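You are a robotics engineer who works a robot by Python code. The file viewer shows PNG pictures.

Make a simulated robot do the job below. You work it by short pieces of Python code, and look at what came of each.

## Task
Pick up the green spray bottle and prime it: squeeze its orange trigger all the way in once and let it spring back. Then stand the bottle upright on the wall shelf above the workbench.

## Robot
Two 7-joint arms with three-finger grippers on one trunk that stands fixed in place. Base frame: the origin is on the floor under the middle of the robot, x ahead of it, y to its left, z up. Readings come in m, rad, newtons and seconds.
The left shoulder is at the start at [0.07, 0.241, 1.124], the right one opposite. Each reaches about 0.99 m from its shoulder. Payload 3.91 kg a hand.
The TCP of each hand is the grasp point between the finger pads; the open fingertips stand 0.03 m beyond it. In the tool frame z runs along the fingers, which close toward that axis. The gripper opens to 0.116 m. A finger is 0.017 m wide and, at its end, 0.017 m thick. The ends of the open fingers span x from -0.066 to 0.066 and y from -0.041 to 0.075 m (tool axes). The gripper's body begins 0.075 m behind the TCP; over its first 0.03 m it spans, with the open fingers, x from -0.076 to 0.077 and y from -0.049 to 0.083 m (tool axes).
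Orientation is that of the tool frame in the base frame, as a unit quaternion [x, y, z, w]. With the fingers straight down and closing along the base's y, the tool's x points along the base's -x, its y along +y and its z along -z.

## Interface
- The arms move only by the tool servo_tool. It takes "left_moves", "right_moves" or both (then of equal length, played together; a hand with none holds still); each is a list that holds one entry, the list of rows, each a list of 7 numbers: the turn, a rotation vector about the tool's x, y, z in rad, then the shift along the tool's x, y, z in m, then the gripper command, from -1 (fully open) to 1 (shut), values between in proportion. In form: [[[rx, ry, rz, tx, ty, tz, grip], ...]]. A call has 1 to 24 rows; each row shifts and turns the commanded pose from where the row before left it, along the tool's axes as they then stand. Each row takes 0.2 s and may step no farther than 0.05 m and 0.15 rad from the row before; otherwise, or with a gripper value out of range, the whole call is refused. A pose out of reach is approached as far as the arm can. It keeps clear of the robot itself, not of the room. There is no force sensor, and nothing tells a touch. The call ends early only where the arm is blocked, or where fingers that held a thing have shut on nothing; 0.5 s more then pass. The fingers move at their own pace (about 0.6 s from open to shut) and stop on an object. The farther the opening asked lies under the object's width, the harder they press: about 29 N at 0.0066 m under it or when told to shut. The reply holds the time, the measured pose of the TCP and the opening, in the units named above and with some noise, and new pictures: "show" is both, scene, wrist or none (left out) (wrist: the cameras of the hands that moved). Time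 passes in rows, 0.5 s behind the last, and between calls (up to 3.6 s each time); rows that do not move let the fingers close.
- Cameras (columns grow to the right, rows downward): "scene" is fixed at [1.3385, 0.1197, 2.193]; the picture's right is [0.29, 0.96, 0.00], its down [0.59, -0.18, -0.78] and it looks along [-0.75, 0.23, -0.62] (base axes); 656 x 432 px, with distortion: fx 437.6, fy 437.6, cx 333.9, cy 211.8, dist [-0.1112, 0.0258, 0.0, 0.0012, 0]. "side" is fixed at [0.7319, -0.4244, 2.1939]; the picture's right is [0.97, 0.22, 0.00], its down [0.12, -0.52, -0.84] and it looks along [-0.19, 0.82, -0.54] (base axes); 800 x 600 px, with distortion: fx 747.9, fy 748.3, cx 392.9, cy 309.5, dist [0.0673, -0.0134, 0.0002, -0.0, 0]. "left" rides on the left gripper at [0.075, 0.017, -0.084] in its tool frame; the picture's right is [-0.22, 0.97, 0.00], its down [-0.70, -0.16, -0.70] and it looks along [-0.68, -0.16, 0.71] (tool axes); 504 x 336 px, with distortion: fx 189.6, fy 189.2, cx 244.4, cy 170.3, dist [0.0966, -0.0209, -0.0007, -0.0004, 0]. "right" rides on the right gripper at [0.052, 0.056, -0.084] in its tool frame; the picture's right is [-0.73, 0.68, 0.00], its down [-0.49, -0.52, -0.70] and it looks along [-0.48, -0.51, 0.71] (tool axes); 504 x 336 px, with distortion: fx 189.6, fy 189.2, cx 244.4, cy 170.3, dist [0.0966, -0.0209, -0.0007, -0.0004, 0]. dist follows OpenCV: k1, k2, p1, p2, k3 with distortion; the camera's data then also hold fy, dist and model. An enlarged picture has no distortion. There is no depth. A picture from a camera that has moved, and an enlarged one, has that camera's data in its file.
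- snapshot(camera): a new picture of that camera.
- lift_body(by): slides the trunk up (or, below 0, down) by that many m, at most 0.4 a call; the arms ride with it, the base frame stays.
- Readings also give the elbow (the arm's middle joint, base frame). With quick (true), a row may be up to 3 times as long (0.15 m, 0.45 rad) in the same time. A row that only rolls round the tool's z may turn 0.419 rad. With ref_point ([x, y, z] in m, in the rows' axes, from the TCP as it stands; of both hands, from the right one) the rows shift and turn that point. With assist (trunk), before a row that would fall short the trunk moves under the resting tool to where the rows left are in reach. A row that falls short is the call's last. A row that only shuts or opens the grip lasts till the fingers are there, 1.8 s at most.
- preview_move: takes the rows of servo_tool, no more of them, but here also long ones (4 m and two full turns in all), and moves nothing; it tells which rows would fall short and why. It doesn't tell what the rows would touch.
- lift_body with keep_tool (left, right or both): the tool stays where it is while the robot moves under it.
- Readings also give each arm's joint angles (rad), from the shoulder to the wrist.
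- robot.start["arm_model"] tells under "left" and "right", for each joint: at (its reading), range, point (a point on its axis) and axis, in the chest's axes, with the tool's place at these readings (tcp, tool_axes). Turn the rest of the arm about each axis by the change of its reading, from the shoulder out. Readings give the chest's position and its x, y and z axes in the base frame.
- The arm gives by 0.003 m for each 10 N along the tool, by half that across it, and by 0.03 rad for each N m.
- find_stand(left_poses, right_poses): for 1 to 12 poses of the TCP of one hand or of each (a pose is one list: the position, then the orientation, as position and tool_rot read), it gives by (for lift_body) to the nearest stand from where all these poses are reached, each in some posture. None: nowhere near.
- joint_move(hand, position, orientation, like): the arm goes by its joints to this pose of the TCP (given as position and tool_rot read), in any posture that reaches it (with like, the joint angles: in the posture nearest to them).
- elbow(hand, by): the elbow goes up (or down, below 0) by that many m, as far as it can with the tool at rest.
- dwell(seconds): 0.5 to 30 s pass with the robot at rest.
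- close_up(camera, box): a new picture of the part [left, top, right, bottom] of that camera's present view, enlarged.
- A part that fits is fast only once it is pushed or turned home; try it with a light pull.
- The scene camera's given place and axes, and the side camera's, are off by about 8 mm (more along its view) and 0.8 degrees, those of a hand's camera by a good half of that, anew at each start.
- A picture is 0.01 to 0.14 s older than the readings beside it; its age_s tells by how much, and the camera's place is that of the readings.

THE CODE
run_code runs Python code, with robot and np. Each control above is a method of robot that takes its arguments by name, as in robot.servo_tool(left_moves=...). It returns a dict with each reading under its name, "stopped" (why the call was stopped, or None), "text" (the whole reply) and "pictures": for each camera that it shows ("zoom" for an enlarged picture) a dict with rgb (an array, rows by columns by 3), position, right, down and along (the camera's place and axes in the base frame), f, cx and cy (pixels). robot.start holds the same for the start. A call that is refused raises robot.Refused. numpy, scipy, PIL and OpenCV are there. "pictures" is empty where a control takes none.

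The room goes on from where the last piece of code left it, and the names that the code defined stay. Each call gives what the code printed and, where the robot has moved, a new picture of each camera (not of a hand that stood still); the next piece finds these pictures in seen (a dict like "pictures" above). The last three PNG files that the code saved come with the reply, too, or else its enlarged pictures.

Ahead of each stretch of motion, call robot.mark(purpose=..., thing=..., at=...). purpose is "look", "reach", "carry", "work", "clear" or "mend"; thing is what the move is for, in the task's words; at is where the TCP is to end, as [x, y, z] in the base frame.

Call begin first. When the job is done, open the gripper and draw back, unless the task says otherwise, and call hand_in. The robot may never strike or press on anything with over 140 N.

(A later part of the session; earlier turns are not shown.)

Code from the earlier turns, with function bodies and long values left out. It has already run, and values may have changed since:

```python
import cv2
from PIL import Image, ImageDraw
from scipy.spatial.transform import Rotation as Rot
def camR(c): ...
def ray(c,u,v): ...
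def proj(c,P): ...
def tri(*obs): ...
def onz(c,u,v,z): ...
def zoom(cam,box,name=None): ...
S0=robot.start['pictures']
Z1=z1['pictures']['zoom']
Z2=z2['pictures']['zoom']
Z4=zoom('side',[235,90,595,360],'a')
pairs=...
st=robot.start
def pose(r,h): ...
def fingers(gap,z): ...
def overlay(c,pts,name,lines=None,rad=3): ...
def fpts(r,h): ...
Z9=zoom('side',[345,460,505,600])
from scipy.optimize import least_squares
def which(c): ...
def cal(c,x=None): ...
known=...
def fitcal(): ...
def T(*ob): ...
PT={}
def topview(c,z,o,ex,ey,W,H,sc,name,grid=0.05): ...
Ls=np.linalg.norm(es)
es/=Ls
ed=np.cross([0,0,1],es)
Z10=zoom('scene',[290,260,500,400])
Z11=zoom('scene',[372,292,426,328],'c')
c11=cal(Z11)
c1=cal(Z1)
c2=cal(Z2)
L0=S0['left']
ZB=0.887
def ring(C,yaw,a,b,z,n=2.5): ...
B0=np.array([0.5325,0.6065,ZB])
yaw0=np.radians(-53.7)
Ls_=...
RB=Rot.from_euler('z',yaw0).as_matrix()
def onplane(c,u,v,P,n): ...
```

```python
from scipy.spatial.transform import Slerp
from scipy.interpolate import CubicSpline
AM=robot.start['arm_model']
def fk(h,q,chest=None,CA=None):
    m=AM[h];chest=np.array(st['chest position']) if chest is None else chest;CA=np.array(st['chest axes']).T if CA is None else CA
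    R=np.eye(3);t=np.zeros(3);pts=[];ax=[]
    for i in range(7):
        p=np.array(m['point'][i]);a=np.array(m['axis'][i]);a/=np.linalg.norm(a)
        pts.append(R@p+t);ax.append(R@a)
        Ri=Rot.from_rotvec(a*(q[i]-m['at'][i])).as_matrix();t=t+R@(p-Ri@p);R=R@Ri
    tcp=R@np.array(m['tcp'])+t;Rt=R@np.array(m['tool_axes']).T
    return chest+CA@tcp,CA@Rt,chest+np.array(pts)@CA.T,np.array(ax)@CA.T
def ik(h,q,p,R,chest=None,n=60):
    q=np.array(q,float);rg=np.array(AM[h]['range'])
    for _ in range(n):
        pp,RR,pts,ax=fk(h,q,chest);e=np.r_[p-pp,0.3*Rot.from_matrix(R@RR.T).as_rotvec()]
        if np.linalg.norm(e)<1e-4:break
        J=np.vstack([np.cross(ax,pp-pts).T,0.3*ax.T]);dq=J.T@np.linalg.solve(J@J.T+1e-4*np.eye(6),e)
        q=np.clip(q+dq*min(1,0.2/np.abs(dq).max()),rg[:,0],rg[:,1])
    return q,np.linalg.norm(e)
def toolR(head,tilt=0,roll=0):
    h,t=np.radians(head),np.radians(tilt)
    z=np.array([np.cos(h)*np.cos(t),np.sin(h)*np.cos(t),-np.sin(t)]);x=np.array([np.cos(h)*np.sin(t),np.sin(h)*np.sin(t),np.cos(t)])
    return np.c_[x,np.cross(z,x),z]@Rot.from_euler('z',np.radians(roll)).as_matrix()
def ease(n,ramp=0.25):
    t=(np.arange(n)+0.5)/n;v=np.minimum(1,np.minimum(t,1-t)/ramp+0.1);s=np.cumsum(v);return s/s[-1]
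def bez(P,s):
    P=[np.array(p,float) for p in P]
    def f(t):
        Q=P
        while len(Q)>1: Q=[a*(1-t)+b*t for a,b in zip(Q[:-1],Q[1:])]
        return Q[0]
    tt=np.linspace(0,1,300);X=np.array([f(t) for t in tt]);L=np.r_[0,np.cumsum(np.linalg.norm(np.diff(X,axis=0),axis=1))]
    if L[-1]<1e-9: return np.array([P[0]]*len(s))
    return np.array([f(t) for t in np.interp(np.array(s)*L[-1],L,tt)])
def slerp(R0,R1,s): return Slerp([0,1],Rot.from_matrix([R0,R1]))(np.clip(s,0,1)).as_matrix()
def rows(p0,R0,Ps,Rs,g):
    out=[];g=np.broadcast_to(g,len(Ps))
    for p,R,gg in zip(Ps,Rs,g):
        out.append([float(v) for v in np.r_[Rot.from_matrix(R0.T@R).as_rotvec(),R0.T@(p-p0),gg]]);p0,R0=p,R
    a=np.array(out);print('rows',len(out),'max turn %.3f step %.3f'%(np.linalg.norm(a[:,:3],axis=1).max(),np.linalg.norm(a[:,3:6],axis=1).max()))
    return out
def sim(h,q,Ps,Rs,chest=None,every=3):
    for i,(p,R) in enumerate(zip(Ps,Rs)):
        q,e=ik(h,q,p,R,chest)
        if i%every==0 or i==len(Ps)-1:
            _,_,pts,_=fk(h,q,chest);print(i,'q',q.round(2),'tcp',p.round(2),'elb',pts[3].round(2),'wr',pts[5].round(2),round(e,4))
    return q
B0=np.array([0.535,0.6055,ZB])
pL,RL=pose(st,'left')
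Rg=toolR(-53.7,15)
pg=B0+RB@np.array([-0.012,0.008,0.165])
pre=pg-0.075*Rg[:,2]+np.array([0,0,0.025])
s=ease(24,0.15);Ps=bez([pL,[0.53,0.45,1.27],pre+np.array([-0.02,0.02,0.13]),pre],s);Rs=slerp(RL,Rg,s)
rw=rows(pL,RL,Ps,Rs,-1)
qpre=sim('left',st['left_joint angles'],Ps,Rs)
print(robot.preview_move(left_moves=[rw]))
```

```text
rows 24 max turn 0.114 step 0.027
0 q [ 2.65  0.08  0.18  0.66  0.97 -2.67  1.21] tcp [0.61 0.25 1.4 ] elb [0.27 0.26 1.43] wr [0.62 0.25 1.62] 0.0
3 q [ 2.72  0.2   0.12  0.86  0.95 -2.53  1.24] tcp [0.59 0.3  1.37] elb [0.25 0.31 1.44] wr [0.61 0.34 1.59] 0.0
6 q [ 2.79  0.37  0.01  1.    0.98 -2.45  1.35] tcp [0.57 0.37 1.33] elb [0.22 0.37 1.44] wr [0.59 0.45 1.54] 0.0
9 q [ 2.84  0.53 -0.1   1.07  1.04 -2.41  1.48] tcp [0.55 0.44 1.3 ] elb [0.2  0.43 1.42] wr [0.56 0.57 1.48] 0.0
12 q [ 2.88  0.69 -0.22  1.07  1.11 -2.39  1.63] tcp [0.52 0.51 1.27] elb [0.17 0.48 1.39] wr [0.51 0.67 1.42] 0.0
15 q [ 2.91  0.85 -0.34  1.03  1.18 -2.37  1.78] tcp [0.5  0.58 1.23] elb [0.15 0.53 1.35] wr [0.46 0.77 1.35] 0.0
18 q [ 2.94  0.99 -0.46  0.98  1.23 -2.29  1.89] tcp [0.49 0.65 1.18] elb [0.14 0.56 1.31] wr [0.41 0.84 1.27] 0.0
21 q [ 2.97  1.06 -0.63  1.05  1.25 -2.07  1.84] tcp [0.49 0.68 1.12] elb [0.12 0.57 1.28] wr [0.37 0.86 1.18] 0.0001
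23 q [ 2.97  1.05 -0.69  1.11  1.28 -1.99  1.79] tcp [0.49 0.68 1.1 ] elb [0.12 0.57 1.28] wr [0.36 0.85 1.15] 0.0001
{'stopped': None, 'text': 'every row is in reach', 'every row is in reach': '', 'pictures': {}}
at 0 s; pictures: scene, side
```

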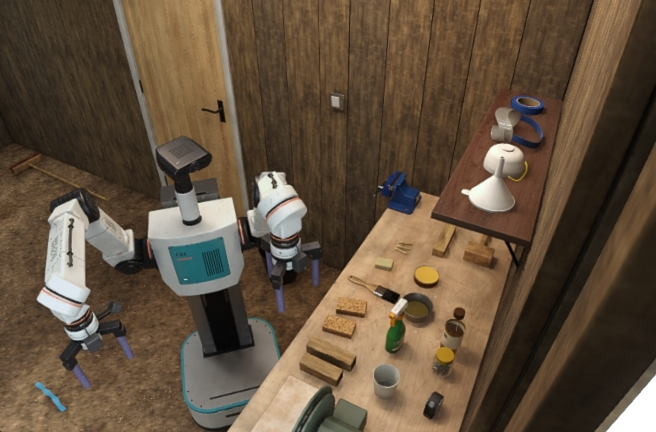

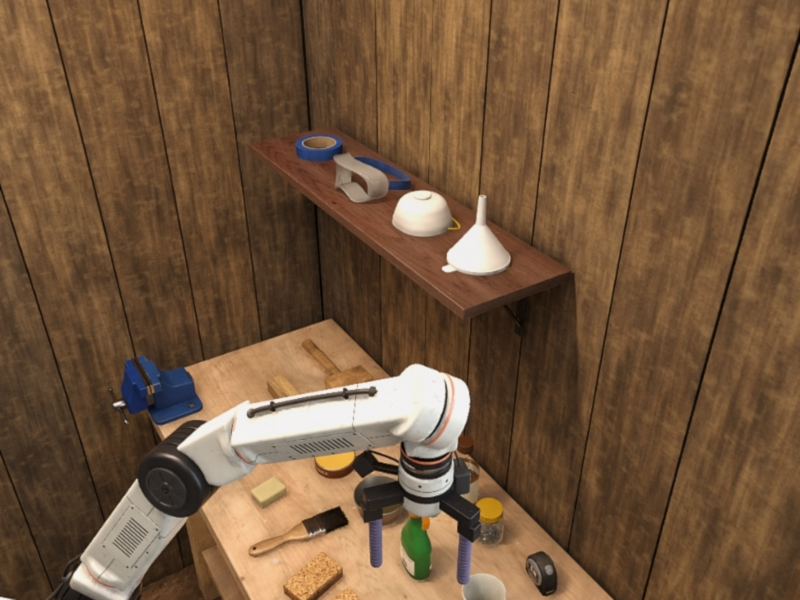

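```python
SF=PT['shelf far front'].copy();SF[2]=1.532
def shelfd(P):
    P=np.atleast_2d(P)-SF;L=np.c_[P@es,P@ed,P[:,2]]
    return np.linalg.norm(L-np.clip(L,[0,0,-0.022],[0.902,0.24,0]),axis=1).min()
def sim(h,q,Ps,Rs,chest=None,every=3):
    for i,(p,R) in enumerate(zip(Ps,Rs)):
        q,e=ik(h,q,p,R,chest)
        if i%every==0 or i==len(Ps)-1:
            _,_,pts,_=fk(h,q,chest);C=np.vstack([np.linspace(pts[3],pts[5],10),np.linspace(pts[5],p,10)])
            print(i,'q',q.round(2),'tcp',p.round(2),'elb',pts[3].round(2),'wr',pts[5].round(2),round(e,3),'shelf %.3f'%shelfd(C))
    return q
s=ease(22,0.15);Ps=bez([pL,[0.52,0.33,1.25],[0.44,0.64,1.24],pre],s);Rs=slerp(RL,Rg,s)
rw=rows(pL,RL,Ps,Rs,-1)
qpre=sim('left',st['left_joint angles'],Ps,Rs,every=2)
print(robot.preview_move(left_moves=[rw])['text'])
def hand_pts(p,R,gap=0.116):
    P=np.vstack([fingers(gap,z) for z in np.linspace(-0.1,0.022,8)]+[[[0,0,-0.075]]]);return p+P@R.T
headpts=B0+np.array([[x,0,z] for x in np.linspace(-0.03,0.055,6) for z in(0.18,0.21)])@RB.T
print([round(np.linalg.norm(hand_pts(p,R)[:,None]-headpts,axis=2).min(),3) for p,R in zip(Ps,Rs)])
print('prime');pp=np.array([0.60,0.13,1.28]);Rp=toolR(-45,15)
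s=ease(16);qp=sim('left',qpre,bez([pg,pg+[0,0,0.2],pp],s),slerp(Rg,Rp,s),every=5)
print('shelf');ps=SF+0.688*es+0.05*ed+[0,0,0.165];Rsf=toolR(45,15)
ch=np.array(st['chest position'])+[0,0,0.15]
s=ease(24);qs=sim('left',qp,bez([pp,[0.6,0.3,1.7],ps-0.25*ed+[0,0,0.06],ps+[0,0,0.03]],s),slerp(Rp,Rsf,s),chest=ch)
s=ease(24);qs=sim('left',qp,bez([pp,[0.6,0.3,1.7],ps-0.25*ed+[0,0,0.06],ps+[0,0,0.03]],s),slerp(Rp,Rsf,s))
def P7(p,R): return [float(v) for v in np.r_[p,Rot.from_matrix(R).as_quat()]]
print(robot.find_stand(left_poses=[P7(pg,Rg),P7(pp,Rp),P7(ps+[0,0,0.03],Rsf)])['text'])
pR,RR=pose(st,'right')
for roll in(0,120,-120):
    Rr=toolR(45,10,roll);pr=pp+0.09*np.array([.707,-.707,0]);print('right',roll,Rot.from_matrix(RR.T@Rr).magnitude(),Rr[:,1])
    s=ease(16);sim('right',st['right_joint angles'],bez([pR,pr],s),slerp(RR,Rr,s),every=5)
```

```text
rows 22 max turn 0.125 step 0.030
0 q [ 2.66  0.08  0.18  0.69  0.95 -2.64  1.19] tcp [0.61 0.25 1.4 ] elb [0.27 0.26 1.44] wr [0.61 0.25 1.62] 0.0 shelf 0.361
2 q [ 2.75  0.16  0.14  0.91  0.87 -2.44  1.15] tcp [0.59 0.27 1.37] elb [0.24 0.29 1.45] wr [0.6  0.3  1.59] 0.0 shelf 0.317
4 q [ 2.84  0.27  0.06  1.11  0.85 -2.3   1.18] tcp [0.57 0.31 1.33] elb [0.21 0.34 1.46] wr [0.59 0.37 1.55] 0.0 shelf 0.239
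6 q [ 2.91  0.38 -0.04  1.24  0.87 -2.23  1.24] tcp [0.54 0.35 1.3 ] elb [0.18 0.38 1.45] wr [0.56 0.45 1.51] 0.0 shelf 0.164
8 q [ 2.96  0.49 -0.15  1.3   0.91 -2.2   1.32] tcp [0.52 0.4  1.28] elb [0.16 0.42 1.44] wr [0.53 0.53 1.46] 0.0 shelf 0.115
10 q [ 2.97  0.52 -0.35  1.32  1.07 -2.22  1.36] tcp [0.5  0.46 1.26] elb [0.15 0.43 1.43] wr [0.5  0.61 1.42] 0.002 shelf 0.117
12 q [ 2.97  0.59 -0.5   1.29  1.2  -2.26  1.45] tcp [0.49 0.51 1.23] elb [0.15 0.46 1.41] wr [0.47 0.68 1.37] 0.0 shelf 0.144
14 q [ 2.97  0.7  -0.6   1.24  1.29 -2.27  1.57] tcp [0.48 0.56 1.21] elb [0.14 0.49 1.39] wr [0.43 0.75 1.33] 0.0 shelf 0.186
16 q [ 2.96  0.82 -0.66  1.17  1.35 -2.25  1.69] tcp [0.48 0.61 1.18] elb [0.14 0.53 1.35] wr [0.4  0.8  1.27] 0.0 shelf 0.234
18 q [ 2.93  0.93 -0.71  1.11  1.4  -2.18  1.77] tcp [0.48 0.66 1.14] elb [0.14 0.55 1.32] wr [0.37 0.84 1.21] 0.0 shelf 0.287
20 q [ 2.88  0.98 -0.73  1.11  1.43 -2.08  1.78] tcp [0.49 0.68 1.1 ] elb [0.14 0.56 1.3 ] wr [0.36 0.85 1.16] 0.0 shelf 0.325
21 q [ 2.87  0.99 -0.73  1.11  1.44 -2.06  1.77] tcp [0.49 0.68 1.1 ] elb [0.14 0.56 1.3 ] wr [0.36 0.85 1.15] 0.0 shelf 0.331
every row is in reach
[np.float64(0.376), np.float64(0.359), np.float64(0.334), np.float64(0.307), np.float64(0.283), np.float64(0.261), np.float64(0.241), np.float64(0.225), np.float64(0.21), np.float64(0.189), np.float64(0.159), np.float64(0.131), np.float64(0.106), np.float64(0.087), np.float64(0.068), np.float64(0.05), np.float64(0.03), np.float64(0.025), np.float64(0.046), np.float64(0.057), np.float64(0.066), np.float64(0.067)]
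prime
0 q [ 2.76  0.91 -0.66  1.29  1.44 -1.87  1.57] tcp [0.53 0.62 1.06] elb [0.17 0.55 1.31] wr [0.41 0.79 1.12] 0.0 shelf 0.346
5 q [ 2.97  0.5  -0.74  1.63  1.61 -1.76  1.6 ] tcp [0.55 0.51 1.21] elb [0.15 0.44 1.43] wr [0.41 0.67 1.26] 0.0 shelf 0.263
10 q [ 2.97 -0.12 -0.63  2.02  2.11 -1.72  1.61] tcp [0.58 0.29 1.27] elb [0.16 0.21 1.48] wr [0.43 0.44 1.32] 0.0 shelf 0.304
15 q [ 2.97 -0.4  -0.38  2.11  2.33 -1.53  1.67] tcp [0.6  0.13 1.28] elb [0.16 0.11 1.46] wr [0.46 0.29 1.3 ] 0.061 shelf 0.406
shelf
0 q [ 2.84 -0.4  -0.31  2.26  2.57 -1.57  1.31] tcp [0.6  0.13 1.29] elb [0.2  0.11 1.6 ] wr [0.44 0.28 1.35] 0.0 shelf 0.398
3 q [ 2.97 -0.4  -0.36  2.26  2.45 -1.43  1.43] tcp [0.6  0.16 1.35] elb [0.16 0.11 1.61] wr [0.43 0.3  1.4 ] 0.025 shelf 0.377
6 q [ 2.97 -0.4  -0.54  2.24  2.23 -1.31  1.76] tcp [0.58 0.23 1.47] elb [0.16 0.11 1.61] wr [0.41 0.35 1.43] 0.16 shelf 0.334
9 q [ 2.97 -0.4  -0.86  2.12  2.04 -1.34  2.09] tcp [0.54 0.32 1.57] elb [0.15 0.12 1.62] wr [0.37 0.43 1.52] 0.191 shelf 0.279
12 q [ 2.97 -0.4  -1.19  1.87  1.9  -1.38  2.31] tcp [0.49 0.43 1.65] elb [0.14 0.12 1.62] wr [0.29 0.48 1.65] 0.117 shelf 0.246
15 q [ 2.95 -0.39 -1.39  1.61  1.74 -1.32  2.43] tcp [0.45 0.55 1.71] elb [0.14 0.13 1.62] wr [0.24 0.48 1.77] 0.0 shelf 0.234
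18 q [ 2.83 -0.14 -1.52  1.32  1.65 -1.2   2.53] tcp [0.44 0.69 1.73] elb [0.18 0.22 1.63] wr [0.25 0.57 1.79] 0.0 shelf 0.211
21 q [ 2.68  0.06 -1.59  1.06  1.6  -1.07  2.68] tcp [0.48 0.78 1.73] elb [0.23 0.29 1.6 ] wr [0.32 0.63 1.79] 0.0 shelf 0.198
23 q [ 2.63  0.11 -1.61  0.97  1.57 -1.04  2.75] tcp [0.49 0.8  1.73] elb [0.25 0.31 1.59] wr [0.34 0.64 1.79] 0.0 shelf 0.195
0 q [ 2.97 -0.4  -0.39  2.1   2.32 -1.52  1.7 ] tcp [0.6  0.13 1.29] elb [0.16 0.11 1.46] wr [0.46 0.3  1.3 ] 0.069 shelf 0.403
3 q [ 2.97 -0.4  -0.48  2.06  2.23 -1.46  1.87] tcp [0.6  0.16 1.35] elb [0.16 0.11 1.46] wr [0.46 0.32 1.33] 0.127 shelf 0.369
6 q [ 2.97 -0.4  -0.74  1.9   2.08 -1.46  2.21] tcp [0.58 0.23 1.47] elb [0.15 0.12 1.46] wr [0.43 0.39 1.43] 0.168 shelf 0.293
9 q [ 2.97 -0.4  -1.07  1.62  1.97 -1.53  2.52] tcp [0.54 0.32 1.57] elb [0.15 0.12 1.47] wr [0.36 0.43 1.58] 0.112 shelf 0.284
12 q [ 2.97 -0.38 -1.31  1.29  1.84 -1.57  2.75] tcp [0.49 0.43 1.65] elb [0.14 0.13 1.47] wr [0.28 0.41 1.71] 0.0 shelf 0.246
15 q [ 2.93 -0.13 -1.47  0.94  1.7  -1.56  2.92] tcp [0.45 0.55 1.71] elb [0.15 0.22 1.49] wr [0.24 0.48 1.77] 0.0 shelf 0.234
18 q [ 2.87  0.33 -1.59  0.22  1.56 -1.57  3.  ] tcp [0.44 0.69 1.73] elb [0.16 0.39 1.45] wr [0.25 0.57 1.79] 0.085 shelf 0.211
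21 q [ 2.78  0.38 -1.58  0.24  1.33 -1.34  2.95] tcp [0.48 0.78 1.73] elb [0.19 0.41 1.44] wr [0.31 0.61 1.75] 0.121 shelf 0.198
23 q [ 2.74  0.39 -1.58  0.24  1.27 -1.29  2.94] tcp [0.49 0.8  1.73] elb [0.2  0.41 1.43] wr [0.33 0.61 1.74] 0.131 shelf 0.195
by: None
right 0 2.546547526280275 [ 0.7071 -0.7071 -0.    ]
0 q [ 2.77  0.15  0.22  1.18  0.47 -1.99  0.84] tcp [ 0.61 -0.23  1.28] elb [ 0.23 -0.29  1.46] wr [ 0.62 -0.24  1.51] 0.0 shelf 0.849
5 q [ 2.71  0.18  0.22  1.2   0.9  -1.84  1.36] tcp [ 0.63 -0.13  1.28] elb [ 0.25 -0.3   1.44] wr [ 0.64 -0.26  1.47] 0.0 shelf 0.778
10 q [ 2.85  0.19  0.26  1.66  1.27 -0.97  1.39] tcp [ 0.65 -0.01  1.28] elb [ 0.2  -0.3   1.47] wr [ 0.57 -0.2   1.37] 0.0 shelf 0.665
15 q [ 2.87  0.12  0.47  1.88  2.33 -0.44  0.69] tcp [0.66 0.07 1.28] elb [ 0.2  -0.27  1.47] wr [ 0.51 -0.09  1.32] 0.0 shelf 0.591
right 120 2.1712988610295616 [-0.4599  0.2472 -0.8529]
0 q [ 2.8   0.15  0.23  1.22  0.4  -1.93  0.76] tcp [ 0.61 -0.23  1.28] elb [ 0.22 -0.29  1.46] wr [ 0.61 -0.23  1.51] 0.0 shelf 0.842
5 q [ 2.97  0.23  0.45  1.61 -0.17 -1.15  0.31] tcp [ 0.63 -0.13  1.28] elb [ 0.16 -0.31  1.48] wr [ 0.52 -0.15  1.47] 0.002 shelf 0.761
10 q [ 2.97  0.27  0.55  1.89 -0.96 -0.25  0.06] tcp [ 0.65 -0.01  1.28] elb [ 0.16 -0.32  1.48] wr [ 0.47 -0.11  1.38] 0.0 shelf 0.665
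15 q [ 2.92  0.02  0.39  1.88 -1.11  0.54 -0.45] tcp [0.66 0.07 1.28] elb [ 0.18 -0.24  1.48] wr [ 0.51 -0.09  1.32] 0.0 shelf 0.591
right -120 1.4165325791216465 [-0.2472  0.4599  0.8529]
0 q [ 2.79  0.16  0.23  1.21  0.43 -1.95  0.79] tcp [ 0.61 -0.23  1.28] elb [ 0.23 -0.29  1.46] wr [ 0.61 -0.24  1.51] 0.0 shelf 0.847
5 q [ 2.9   0.23  0.32  1.46  0.38 -1.33  0.66] tcp [ 0.63 -0.13  1.28] elb [ 0.19 -0.32  1.47] wr [ 0.56 -0.21  1.48] 0.0 shelf 0.778
10 q [ 2.89  0.33  0.5   1.77  0.36 -0.46  0.35] tcp [ 0.65 -0.01  1.28] elb [ 0.18 -0.35  1.46] wr [ 0.52 -0.16  1.4 ] 0.0 shelf 0.665
15 q [2.6  0.47 0.85 1.88 0.18 0.22 0.06] tcp [0.66 0.07 1.28] elb [ 0.27 -0.39  1.41] wr [ 0.51 -0.09  1.32] 0.0 shelf 0.591
at 0 s; pictures: scene, side
```

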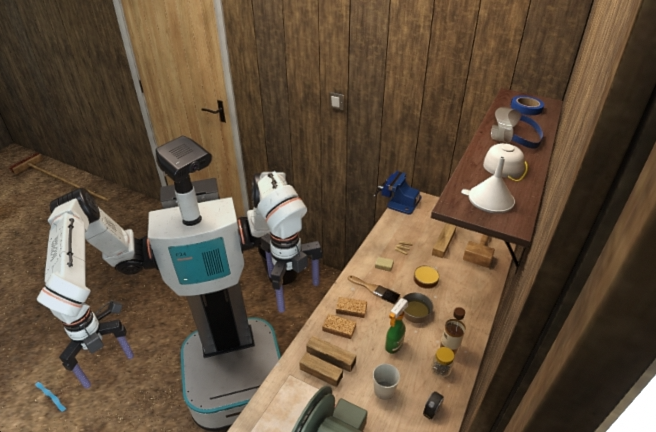

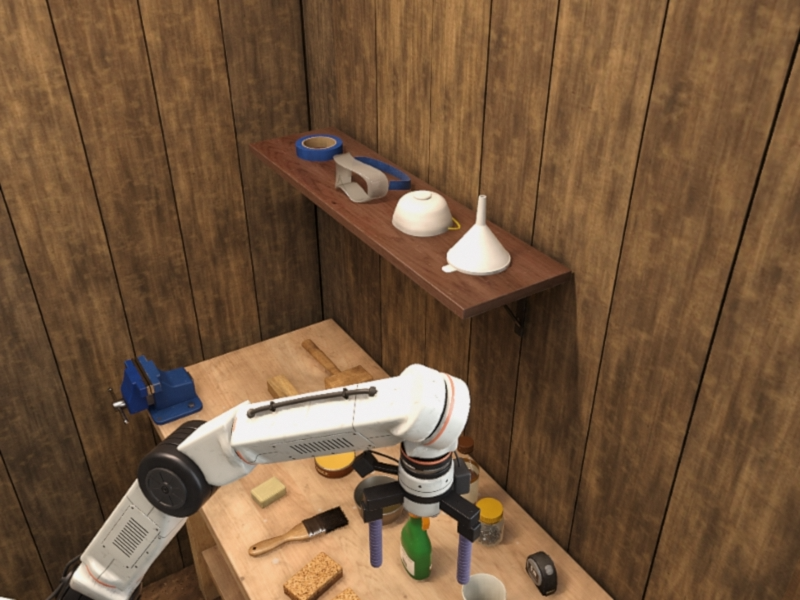

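```python
for tilt in(0,8,15):
    for n,p,h in(('grasp',pg,-53.7),('prime',pp,-45),('prime2',np.array([0.62,0.22,1.25]),-40),('shelf',ps+[0,0,0.02],45),('shelf30',ps+[0,0,0.02],30)):
        print(tilt,n,robot.find_stand(left_poses=[P7(p,toolR(h,tilt))])['text'].replace('\n',' | '))
def ikn(h,q,p,R,chest=None,w=0.02):
    rg=np.array(AM[h]['range']);mid=rg.mean(1);hw=(rg[:,1]-rg[:,0])/2;q0=np.clip(np.array(q,float),rg[:,0]+1e-3,rg[:,1]-1e-3)
    def f(x):
        a,b,_,_=fk(h,x,chest);return np.r_[100*(p-a),30*Rot.from_matrix(R@b.T).as_rotvec(),x-q0,0.6*((x-mid)/hw)**2]
    s=least_squares(f,q0,bounds=(rg[:,0],rg[:,1]),max_nfev=25);return s.x,np.linalg.norm(s.fun[:6])/100
ik=ikn
Rg=toolR(-53.7,8)
s=ease(22,0.15);Ps=bez([pL,[0.52,0.33,1.22],[0.42,0.64,1.26],pre],s);Rs=slerp(RL,Rg,s)
qpre=sim('left',st['left_joint angles'],Ps,Rs,every=2)
print('prime');pp=np.array([0.62,0.20,1.28]);Rp=toolR(-40,8)
s=ease(16);qp=sim('left',qpre,bez([pg,pg+[0,0,0.2],pp],s),slerp(Rg,Rp,s),every=5)
print('shelf');Rsf=toolR(45,8)
s=ease(24);qs=sim('left',qp,bez([pp+[0,0,0.15],[0.6,0.3,1.7],ps-0.2*ed+[0,0,0.05],ps+[0,0,0.03]],s),slerp(Rp,Rsf,s),chest=ch)
```

```text
0 grasp by: 0.0
0 prime by: 0.0
0 prime2 by: 0.0
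0 shelf by: 0.1
0 shelf30 by: 0.1
8 grasp by: 0.0
8 prime by: 0.0
8 prime2 by: 0.0
8 shelf by: 0.1
8 shelf30 by: 0.1
15 grasp by: 0.0
15 prime by: 0.0
15 prime2 by: 0.0
15 shelf by: None
15 shelf30 by: None
0 q [ 2.66  0.09  0.2   0.69  0.93 -2.64  1.19] tcp [0.61 0.24 1.4 ] elb [0.27 0.27 1.44] wr [0.61 0.25 1.62] 0.0 shelf 0.361
2 q [ 2.74  0.19  0.21  0.91  0.82 -2.44  1.18] tcp [0.59 0.27 1.36] elb [0.24 0.3  1.45] wr [0.61 0.3  1.59] 0.0 shelf 0.316
4 q [ 2.83  0.35  0.17  1.13  0.77 -2.29  1.24] tcp [0.57 0.3  1.33] elb [0.21 0.36 1.45] wr [0.59 0.37 1.54] 0.0 shelf 0.237
6 q [ 2.9   0.5   0.1   1.26  0.76 -2.21  1.31] tcp [0.54 0.35 1.3 ] elb [0.18 0.41 1.43] wr [0.56 0.45 1.49] 0.0 shelf 0.161
8 q [ 2.97  0.6  -0.05  1.32  0.83 -2.19  1.38] tcp [0.52 0.4  1.27] elb [0.15 0.45 1.42] wr [0.53 0.54 1.45] 0.001 shelf 0.118
10 q [ 2.97  0.53 -0.38  1.34  1.15 -2.26  1.33] tcp [0.5  0.45 1.25] elb [0.15 0.44 1.43] wr [0.5  0.62 1.4 ] 0.0 shelf 0.126
12 q [ 2.97  0.61 -0.53  1.31  1.3  -2.32  1.44] tcp [0.48 0.51 1.23] elb [0.15 0.47 1.41] wr [0.46 0.69 1.36] 0.0 shelf 0.158
14 q [ 2.96  0.72 -0.62  1.24  1.42 -2.37  1.59] tcp [0.47 0.56 1.21] elb [0.14 0.5  1.38] wr [0.43 0.76 1.31] 0.0 shelf 0.203
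16 q [ 2.94  0.84 -0.69  1.16  1.53 -2.38  1.73] tcp [0.47 0.62 1.18] elb [0.14 0.53 1.35] wr [0.39 0.82 1.25] 0.0 shelf 0.252
18 q [ 2.87  0.94 -0.73  1.09  1.62 -2.32  1.81] tcp [0.48 0.66 1.14] elb [0.15 0.55 1.31] wr [0.37 0.85 1.19] 0.0 shelf 0.306
20 q [ 2.78  0.99 -0.74  1.1   1.69 -2.23  1.81] tcp [0.49 0.68 1.1 ] elb [0.16 0.56 1.29] wr [0.36 0.86 1.14] 0.0 shelf 0.343
21 q [ 2.77  0.99 -0.75  1.1   1.7  -2.21  1.81] tcp [0.49 0.68 1.1 ] elb [0.16 0.56 1.29] wr [0.36 0.86 1.13] 0.0 shelf 0.348
prime
0 q [ 2.64  0.89 -0.68  1.27  1.72 -2.05  1.59] tcp [0.53 0.62 1.06] elb [0.2  0.54 1.3 ] wr [0.4  0.8  1.09] 0.0 shelf 0.357
5 q [ 2.88  0.53 -0.79  1.59  1.83 -1.9   1.6 ] tcp [0.55 0.53 1.2 ] elb [0.17 0.45 1.42] wr [0.41 0.7  1.23] 0.0 shelf 0.283
10 q [ 2.97  0.06 -0.63  1.98  2.09 -1.65  1.5 ] tcp [0.59 0.34 1.26] elb [0.16 0.28 1.48] wr [0.43 0.49 1.3 ] 0.0 shelf 0.298
15 q [ 2.97 -0.34 -0.48  2.1   2.44 -1.58  1.57] tcp [0.62 0.2  1.28] elb [0.16 0.13 1.47] wr [0.45 0.34 1.31] 0.001 shelf 0.367
shelf
0 q [ 2.97 -0.36 -0.51  2.1   2.45 -1.59  1.6 ] tcp [0.62 0.2  1.44] elb [0.16 0.12 1.62] wr [0.45 0.34 1.47] 0.001 shelf 0.312
3 q [ 2.97 -0.4  -0.63  2.02  2.43 -1.6   1.75] tcp [0.61 0.23 1.49] elb [0.16 0.11 1.61] wr [0.44 0.37 1.52] 0.02 shelf 0.295
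6 q [ 2.97 -0.4  -0.86  1.88  2.31 -1.58  1.98] tcp [0.58 0.3  1.57] elb [0.15 0.12 1.62] wr [0.4  0.42 1.61] 0.047 shelf 0.280
9 q [ 2.97 -0.4  -1.09  1.76  2.17 -1.53  2.17] tcp [0.54 0.38 1.64] elb [0.15 0.12 1.62] wr [0.34 0.46 1.68] 0.044 shelf 0.259
12 q [ 2.97 -0.4  -1.26  1.7   2.01 -1.39  2.25] tcp [0.5  0.48 1.69] elb [0.14 0.12 1.62] wr [0.28 0.48 1.73] 0.018 shelf 0.229
15 q [ 2.9  -0.33 -1.42  1.6   1.9  -1.25  2.28] tcp [0.46 0.59 1.72] elb [0.16 0.15 1.62] wr [0.25 0.51 1.75] 0.0 shelf 0.219
18 q [ 2.77 -0.14 -1.56  1.39  1.85 -1.11  2.35] tcp [0.45 0.71 1.73] elb [0.2  0.22 1.62] wr [0.26 0.58 1.76] 0.0 shelf 0.203
21 q [ 2.65  0.01 -1.61  1.18  1.78 -0.96  2.47] tcp [0.48 0.78 1.73] elb [0.24 0.28 1.6 ] wr [0.31 0.63 1.76] 0.0 shelf 0.197
23 q [ 2.62  0.05 -1.61  1.11  1.73 -0.91  2.52] tcp [0.49 0.8  1.73] elb [0.25 0.29 1.59] wr [0.33 0.64 1.76] 0.0 shelf 0.195
at 0 s; pictures: scene, side
```

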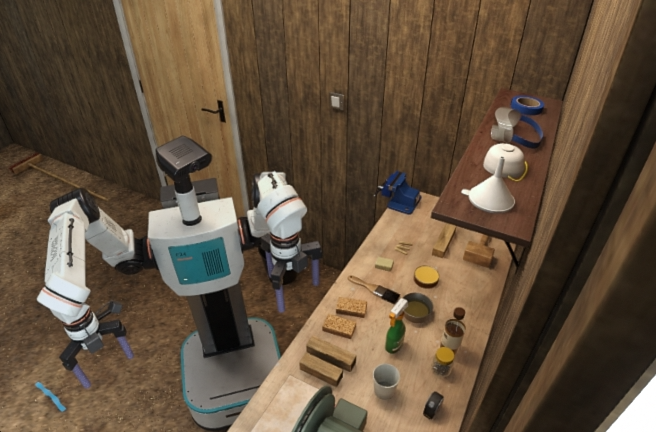

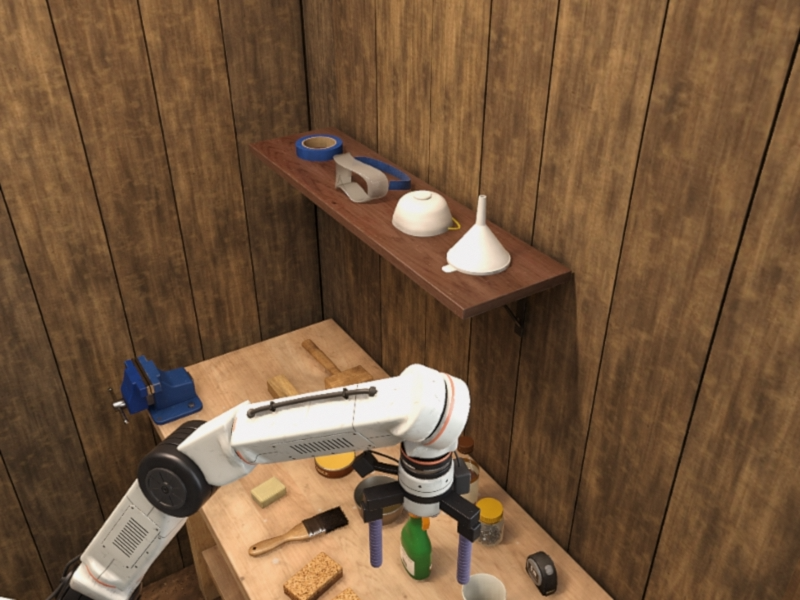

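```python
Rg=toolR(-53.7,0);pg=B0+RB@np.array([-0.012,0.008,0.160])
pre=pg-0.08*Rg[:,2]+np.array([0,0,0.025])
s=ease(22,0.12);Ps=bez([pL,[0.50,0.30,1.22],[0.36,0.70,1.20],pre],s);Rs=slerp(RL,Rg,s)
rw=rows(pL,RL,Ps,Rs,-1)
qpre=sim('left',st['left_joint angles'],Ps,Rs,every=1)
print([float(round(np.linalg.norm(hand_pts(p,R)[:,None]-headpts,axis=2).min(),3)) for p,R in zip(Ps,Rs)])
print([float(round(hand_pts(p,R)[:,2].min(),3)) for p,R in zip(Ps,Rs)])
print(robot.preview_move(left_moves=[rw])['text'])
```

```text
rows 22 max turn 0.125 step 0.032
0 q [ 2.66  0.09  0.2   0.71  0.92 -2.62  1.18] tcp [0.61 0.24 1.4 ] elb [0.27 0.27 1.44] wr [0.61 0.25 1.62] 0.0 shelf 0.360
1 q [ 2.72  0.14  0.21  0.84  0.86 -2.51  1.17] tcp [0.6  0.25 1.38] elb [0.25 0.29 1.45] wr [0.61 0.27 1.6 ] 0.0 shelf 0.343
2 q [ 2.78  0.22  0.21  0.99  0.8  -2.39  1.17] tcp [0.58 0.27 1.36] elb [0.23 0.31 1.45] wr [0.6  0.3  1.58] 0.0 shelf 0.308
3 q [ 2.83  0.3   0.2   1.12  0.77 -2.3   1.19] tcp [0.57 0.28 1.34] elb [0.21 0.34 1.45] wr [0.59 0.34 1.55] 0.0 shelf 0.268
4 q [ 2.87  0.38  0.17  1.22  0.75 -2.24  1.22] tcp [0.55 0.3  1.32] elb [0.19 0.37 1.45] wr [0.58 0.38 1.53] 0.0 shelf 0.229
5 q [ 2.92  0.47  0.13  1.29  0.74 -2.2   1.25] tcp [0.54 0.33 1.3 ] elb [0.18 0.4  1.44] wr [0.56 0.42 1.5 ] 0.0 shelf 0.192
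6 q [ 2.96  0.55  0.08  1.35  0.75 -2.17  1.28] tcp [0.52 0.35 1.28] elb [0.16 0.43 1.43] wr [0.55 0.46 1.48] 0.0 shelf 0.159
7 q [ 2.97  0.79  0.24  1.39  0.6  -2.18  1.49] tcp [0.51 0.37 1.27] elb [0.15 0.5  1.38] wr [0.53 0.51 1.45] 0.001 shelf 0.139
8 q [ 2.97  1.    0.36  1.42  0.5  -2.21  1.7 ] tcp [0.5  0.4  1.26] elb [0.14 0.55 1.33] wr [0.51 0.55 1.42] 0.001 shelf 0.137
9 q [ 2.97  1.17  0.45  1.43  0.45 -2.25  1.87] tcp [0.48 0.43 1.24] elb [0.13 0.58 1.27] wr [0.5  0.59 1.4 ] 0.0 shelf 0.144
10 q [ 2.97  1.32  0.53  1.43  0.42 -2.29  2.03] tcp [0.47 0.45 1.23] elb [0.12 0.6  1.23] wr [0.48 0.63 1.37] 0.0 shelf 0.158
11 q [ 2.92  1.45  0.65  1.42  0.4  -2.35  2.18] tcp [0.46 0.48 1.22] elb [0.11 0.61 1.18] wr [0.46 0.67 1.35] 0.0 shelf 0.177
12 q [ 2.81  1.56  0.8   1.4   0.4  -2.38  2.3 ] tcp [0.45 0.51 1.21] elb [0.1  0.61 1.14] wr [0.44 0.71 1.32] 0.0 shelf 0.199
13 q [ 2.69  1.63  0.94  1.36  0.41 -2.39  2.36] tcp [0.45 0.54 1.2 ] elb [0.09 0.61 1.12] wr [0.42 0.74 1.29] 0.0 shelf 0.223
14 q [ 2.57  1.67  1.04  1.32  0.42 -2.38  2.39] tcp [0.44 0.57 1.18] elb [0.08 0.61 1.11] wr [0.4  0.77 1.26] 0.0 shelf 0.250
15 q [ 2.46  1.71  1.12  1.26  0.43 -2.35  2.39] tcp [0.44 0.6  1.17] elb [0.07 0.61 1.1 ] wr [0.38 0.8  1.23] 0.0 shelf 0.277
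16 q [ 2.36  1.72  1.16  1.2   0.45 -2.31  2.38] tcp [0.44 0.62 1.16] elb [0.06 0.61 1.1 ] wr [0.37 0.83 1.2 ] 0.0 shelf 0.306
17 q [ 2.26  1.73  1.17  1.13  0.48 -2.25  2.34] tcp [0.44 0.65 1.14] elb [0.06 0.61 1.1 ] wr [0.35 0.85 1.17] 0.0 shelf 0.337
18 q [ 2.18  1.72  1.15  1.07  0.52 -2.17  2.28] tcp [0.45 0.67 1.12] elb [0.06 0.61 1.1 ] wr [0.35 0.87 1.14] 0.0 shelf 0.371
19 q [ 2.1   1.71  1.1   1.04  0.56 -2.05  2.2 ] tcp [0.47 0.68 1.09] elb [0.06 0.61 1.1 ] wr [0.35 0.87 1.1 ] 0.0 shelf 0.406
20 q [ 2.04  1.7   1.08  1.05  0.58 -1.95  2.13] tcp [0.48 0.68 1.08] elb [0.06 0.61 1.1 ] wr [0.35 0.87 1.08] 0.0 shelf 0.428
21 q [ 2.    1.7   1.09  1.06  0.59 -1.9   2.11] tcp [0.49 0.68 1.07] elb [0.06 0.61 1.1 ] wr [0.35 0.87 1.07] 0.0 shelf 0.437
[0.374, 0.355, 0.326, 0.3, 0.276, 0.256, 0.238, 0.224, 0.212, 0.182, 0.152, 0.126, 0.104, 0.087, 0.068, 0.048, 0.032, 0.039, 0.05, 0.064, 0.068, 0.066]
[1.372, 1.352, 1.324, 1.299, 1.277, 1.257, 1.24, 1.224, 1.21, 1.198, 1.187, 1.177, 1.168, 1.156, 1.141, 1.125, 1.107, 1.088, 1.064, 1.039, 1.022, 1.014]
every row is in reach
at 0 s; pictures: scene, side
```

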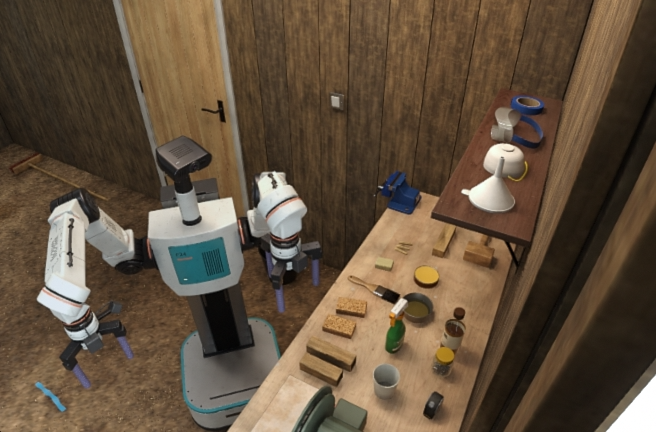

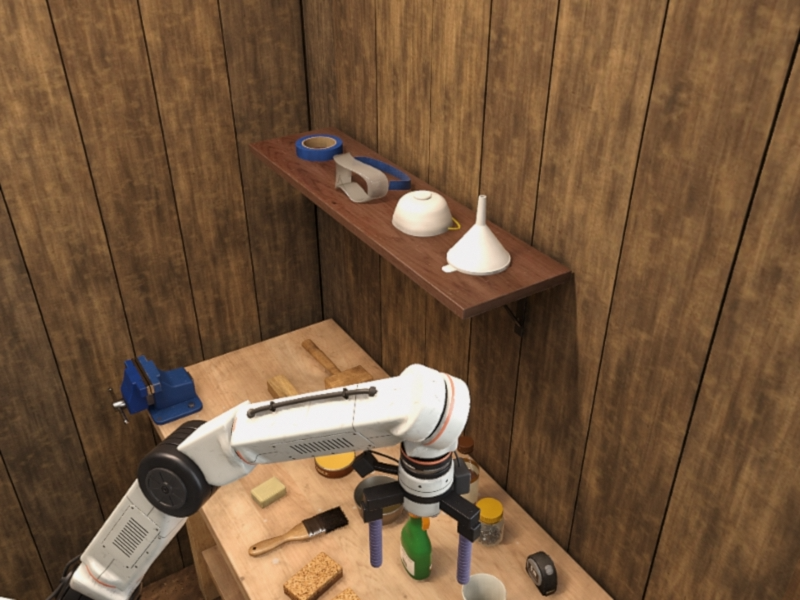

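```python
pre=pg-0.09*Rg[:,2]+np.array([0,0,0.03])
s=ease(22,0.12);Ps=bez([pL,[0.49,0.29,1.20],[0.35,0.72,1.26],pre],s);Rs=slerp(RL,Rg,s)
rw=rows(pL,RL,Ps,Rs,-1)
cl=[float(round(np.linalg.norm(hand_pts(p,R)[:,None]-headpts,axis=2).min(),3)) for p,R in zip(Ps,Rs)];print(cl)
sd=[float(round(shelfd(np.linspace(p,p-0.225*R[:,2],10)),3)) for p,R in zip(Ps,Rs)];print(sd)
pv=robot.preview_move(left_moves=[rw])['text'];print(pv)
if min(cl)>0.045 and min(sd)>0.135 and pv.startswith('every'):
    robot.mark(purpose='reach',thing='green spray bottle',at=pg.tolist())
    r=robot.servo_tool(left_moves=[rw]);print(r['text']);print(pre,Rot.from_matrix(Rg).as_quat())
```

```text
rows 22 max turn 0.125 step 0.033
[0.374, 0.355, 0.326, 0.3, 0.277, 0.256, 0.24, 0.226, 0.213, 0.183, 0.156, 0.133, 0.116, 0.099, 0.08, 0.061, 0.051, 0.056, 0.066, 0.071, 0.077, 0.075]
[0.361, 0.344, 0.31, 0.271, 0.232, 0.193, 0.161, 0.142, 0.137, 0.14, 0.15, 0.165, 0.184, 0.206, 0.23, 0.257, 0.287, 0.321, 0.359, 0.397, 0.422, 0.433]
every row is in reach
t: 5.8
left_position: [0.4789, 0.6915, 1.0762]
left_tool_rot: [0.633, -0.319, 0.629, 0.319]
left_finger_gap: 0.1164
left_joint angles: [2.717, 1.068, -0.733, 1.066, 1.881, -2.361, 1.873]
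left_elbow: [0.1594, 0.5758, 1.2622]
right_position: [0.6144, -0.2389, 1.2823]
right_tool_rot: [0.0, 1.0, 0.0, -0.001]
right_finger_gap: 0.1161
right_joint angles: [2.794, 0.159, 0.22, 1.21, 0.429, -1.976, 0.796]
right_elbow: [0.2208, -0.2904, 1.4609]
left joints allow a turn about the tool's z of: [5.061, -1.047]
trunk travel left (down, up): [-0.661, 0.179]
chest position: [0.004, 0.0008, 1.1252]
chest axes: [[1.0, 0.0, -0.0031], [0.0, 1.0, -0.0019], [0.0031, 0.0019, 1.0]]
[0.4811 0.6924 1.077 ] [ 0.6309 -0.3194  0.6309  0.3194]
at 6 s; pictures: scene, left, side
```

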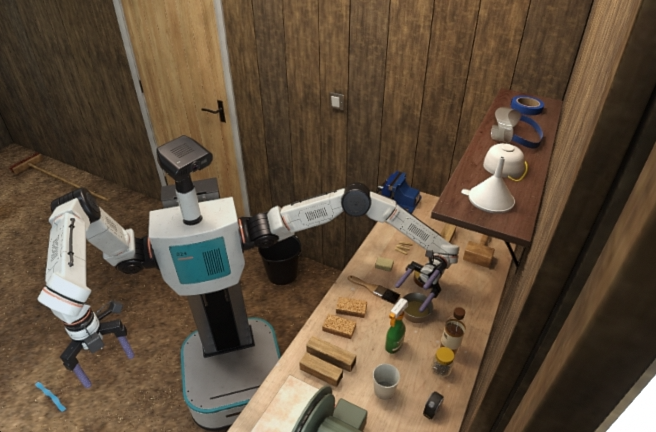

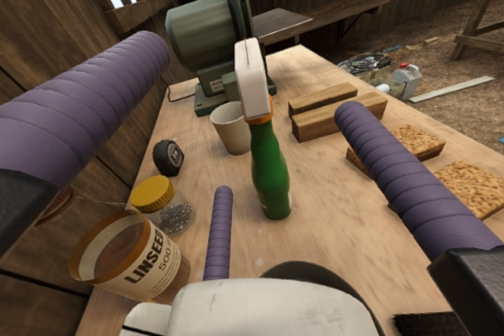

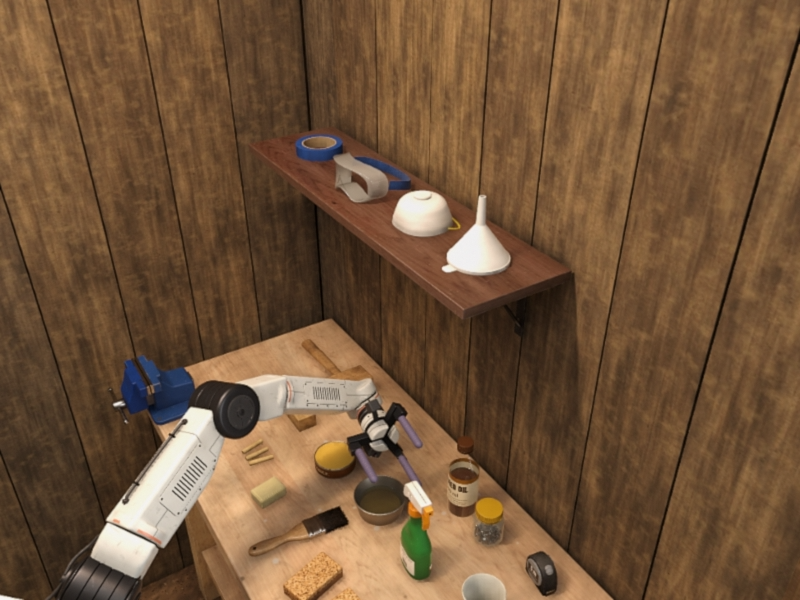

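```python
r1=r
Y1=zoom('side',[345,400,478,550],'a')
Y2=zoom('left',[190,25,330,165],'b')
Y3=zoom('scene',[370,262,460,335],'c')
F=fpts(r1,'left')[0]
print(proj(cal(Y1),F),proj(cal(Y3),F),proj(seen['left'],F))
L1=seen['left']
```

```text
[[242.3565 328.4723]
 [420.442  351.8053]
 [424.4075 188.8519]] [[213.2672 142.086 ]
 [354.6191 287.749 ]
 [381.612  152.9181]] [[352.2227 122.7834]
 [223.3435 200.1894]
 [150.1622  59.3709]]
at 6 s; pictures: a.png, b.png, c.png
```

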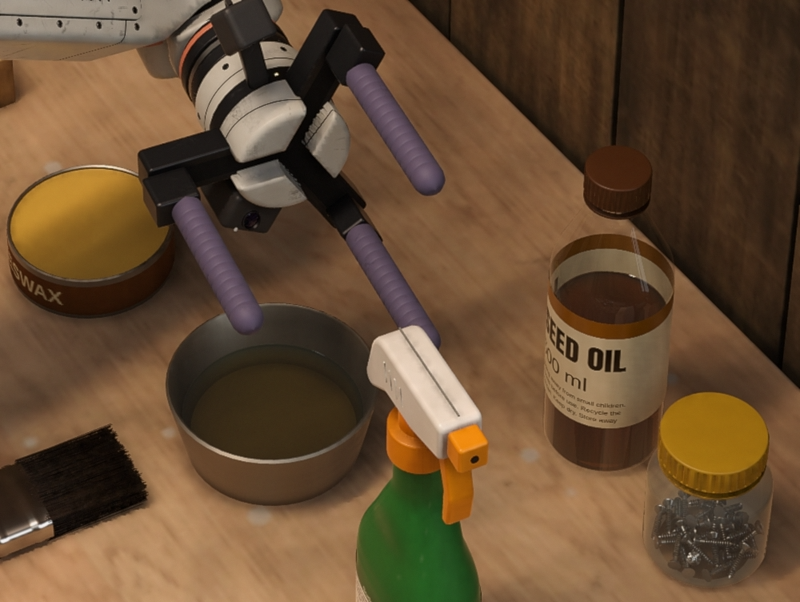

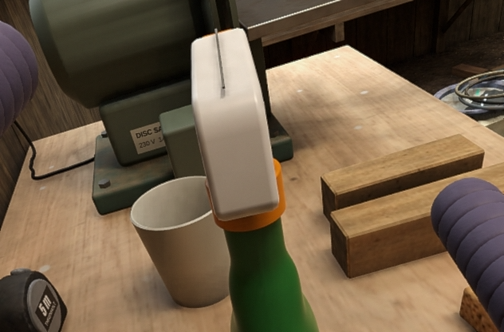

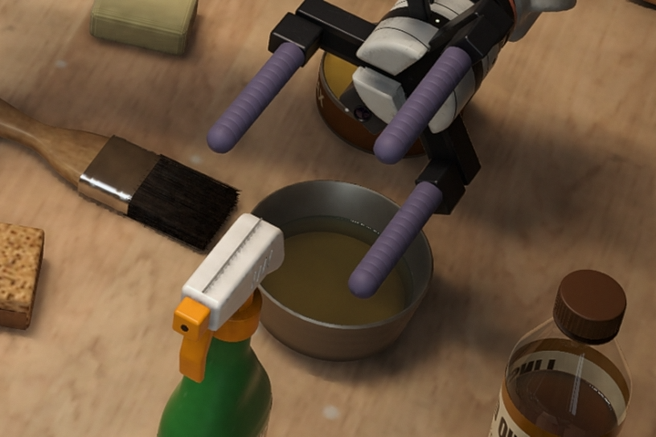

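```python
known+=[(Y1,247,318,F[0]),(Y1,429,179,F[2]),(Y3,221,139,F[0]),(Y3,364,283,F[1]),(Y3,391,149,F[2])]
pairs.update({'nozzle':((Z11,232,307),(Y1,475,460)),'seam f':((Z11,270,235),(Y1,459,415)),'seam b':((Z11,388,86),(Y1,400,329))})
fitcal()
for k,v in pairs.items(): PT[k]=T(*v)[0];print(k,*T(*v))
for n,(u,v) in {'seam f':(217,29),'seam b':(223,88)}.items():
    print(n,proj(Y2,PT[n]),tri(*([(cal(c),a,b) for c,a,b in pairs[n]]+[(Y2,u,v)])))
Y4=zoom('side',[385,475,455,540],'a')
Y5=zoom('left',[215,95,315,225],'b')
```

```text
[ 0.0003  0.0026 -0.0061 -0.0016  0.0145 -0.0065 -0.0134  0.0045  0.0025
 -0.0001  0.0076  0.0028] [ 0.   0.3 -0.6  2.7  0.3  0.9 -1.3  0.5  0.2  0.3 -1.3  0.5  0.4  0.1
 -0.3 -0.1  0.3  0.1 -0.2  0.5 -0.   0.2 -0.3 -0.   0.5 -0.7 -0.6  0.2
 -0.1 -0.1  0.8  0.4  0.2 -0.7  0.2  0.3 -0.2  0.2  0.3  0.2  0.  -0.2
 -0.5 -1.  -0.1 -0.4 -0.2  0.2 -0.4 -0.8  0.9 -2.5  0.   0.9  0.3 -0.2
 -0.1  1.1 -0.2  0.6  0.2 -0.1  0.3 -0.1  1.2  0.2 -0.8 -0.6]
shelf near front [0.6071 0.607  1.5292] [0.0004, 0.0004]
shelf near back [0.7742 0.7748 1.5272] [0.0008, 0.0008]
shelf far front [-0.0252  1.2385  1.525 ] [0.0009, 0.0009]
shelf far back [0.1387 1.405  1.5254] [0.0025, 0.0025]
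funnel tip [0.608  0.7772 1.6537] [0.0, 0.0]
funnel tab [0.556  0.7246 1.5312] [0.0009, 0.0009]
mask top [0.4801 0.8977 1.5922] [0.0003, 0.0003]
tape [0.1666 1.2146 1.5567] [0.0002, 0.0002]
vise screw [-0.145   0.9529  0.9023] [0.0001, 0.0001]
soap corner [0.2031 0.7247 0.9087] [0.0011, 0.0011]
spot [0.2937 0.6975 0.885 ] [0.0002, 0.0002]
jar lid [0.6723 0.7119 0.968 ] [0.0006, 0.0006]
trigger tip [0.5603 0.5677 1.0344] [0.0002, 0.0002]
nozzle [0.57   0.5539 1.0947] [0.0001, 0.0001]
seam f [0.5595 0.5682 1.1068] [0.0003, 0.0003]
seam b [0.52   0.6198 1.1031] [0.0001, 0.0001]
seam f [[218.0639  34.9423]] (array([0.5601, 0.5672, 1.1083]), [0.0006, 0.0006, 0.0004])
seam b [[225.3386  94.0672]] (array([0.5207, 0.6191, 1.1045]), [0.0003, 0.0006, 0.0004])
at 6 s; pictures: a.png, b.png
```

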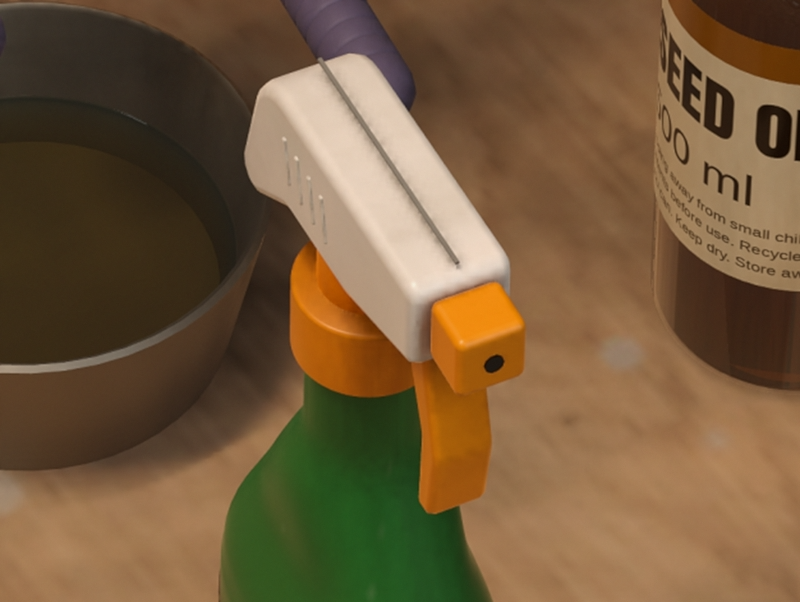

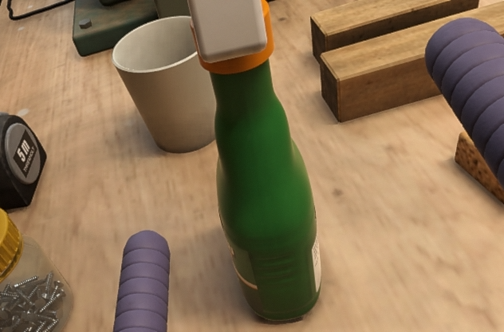

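```python
ZB=0.885;yaw0=np.radians(-52.8);RB=Rot.from_euler('z',yaw0).as_matrix()
print(T((Z11,330,284),(Y4,360,340)),T((Z11,332,257),(Y4,360,288)))
B0=np.array([0.5322,0.6038,ZB])
c4=cal(Y4);c11=cal(Z11)
for n,c,(u,v),off in [('rear low',c4,(255,186),-0.012),('rear mid',c4,(246,155),-0.012),('rear top',c4,(263,92),-0.011),('notch',c4,(287,207),-0.012),('bottom',c4,(335,277),-0.012),('front low',c4,(413,362),-0.012),('trig tip L',c4,(429,513),-0.0075),('trig tip R',c4,(483,495),0.0075),('knee R',c4,(491,438),0.0075),('knee L',c4,(437,455),-0.0075),('top L',c4,(424,366),-0.0075),
 ('trig tip side',c11,(264,417),0.0075),('trig knee',c11,(268,378),0.0075),('trig top',c11,(290,316),0.0075),('head rear low',c11,(433,165),0.012),('head rear top',c11,(429,110),0.012),('head front low',c11,(297,311),0.012)]:
    print(n,RB.T@(onplane(c,u,v,B0+off*RB[:,1],RB[:,1])-B0))
def model(B,R):
    L=[ring([0,0,0],0,0.043,0.025,z) for z in(0.005,0.085)]+[ring([0,0,0],0,0.0135,0.0135,0.137,2),ring([0,0,0],0,0.0165,0.0165,0.157,2),ring([0,0,0],0,0.0165,0.0165,0.174,2)]
    return [B+l@R.T for l in L]
for c,n in((c4,'a'),(Y5,'b'),(cal(Z1),'c')): overlay(c,None,n,model(B0,RB))
```

```text
(array([0.5322, 0.6037, 1.0394]), [0.0005, 0.0005]) (array([0.5328, 0.6032, 1.054 ]), [0.001, 0.001])
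rear low [-0.0272 -0.012   0.1793]
rear mid [-0.0318 -0.012   0.1843]
rear top [-0.0254 -0.011   0.2089]
notch [-0.011  -0.012   0.1887]
bottom [ 0.0127 -0.012   0.191 ]
front low [ 0.0496 -0.012   0.2029]
trig tip L [ 0.0495 -0.0075  0.155 ]
trig tip R [0.0448 0.0075 0.1484]
knee R [0.0477 0.0075 0.1689]
knee L [ 0.0525 -0.0075  0.1759]
top L [ 0.0458 -0.0075  0.1957]
trig tip side [0.0499 0.0075 0.1558]
trig knee [0.0507 0.0075 0.1734]
trig top [0.0419 0.0075 0.1903]
head rear low [-0.031   0.012   0.1835]
head rear top [-0.0217  0.012   0.2153]
head front low [0.0483 0.012  0.2024]
at 6 s; pictures: a.png, b.png, c.png
```

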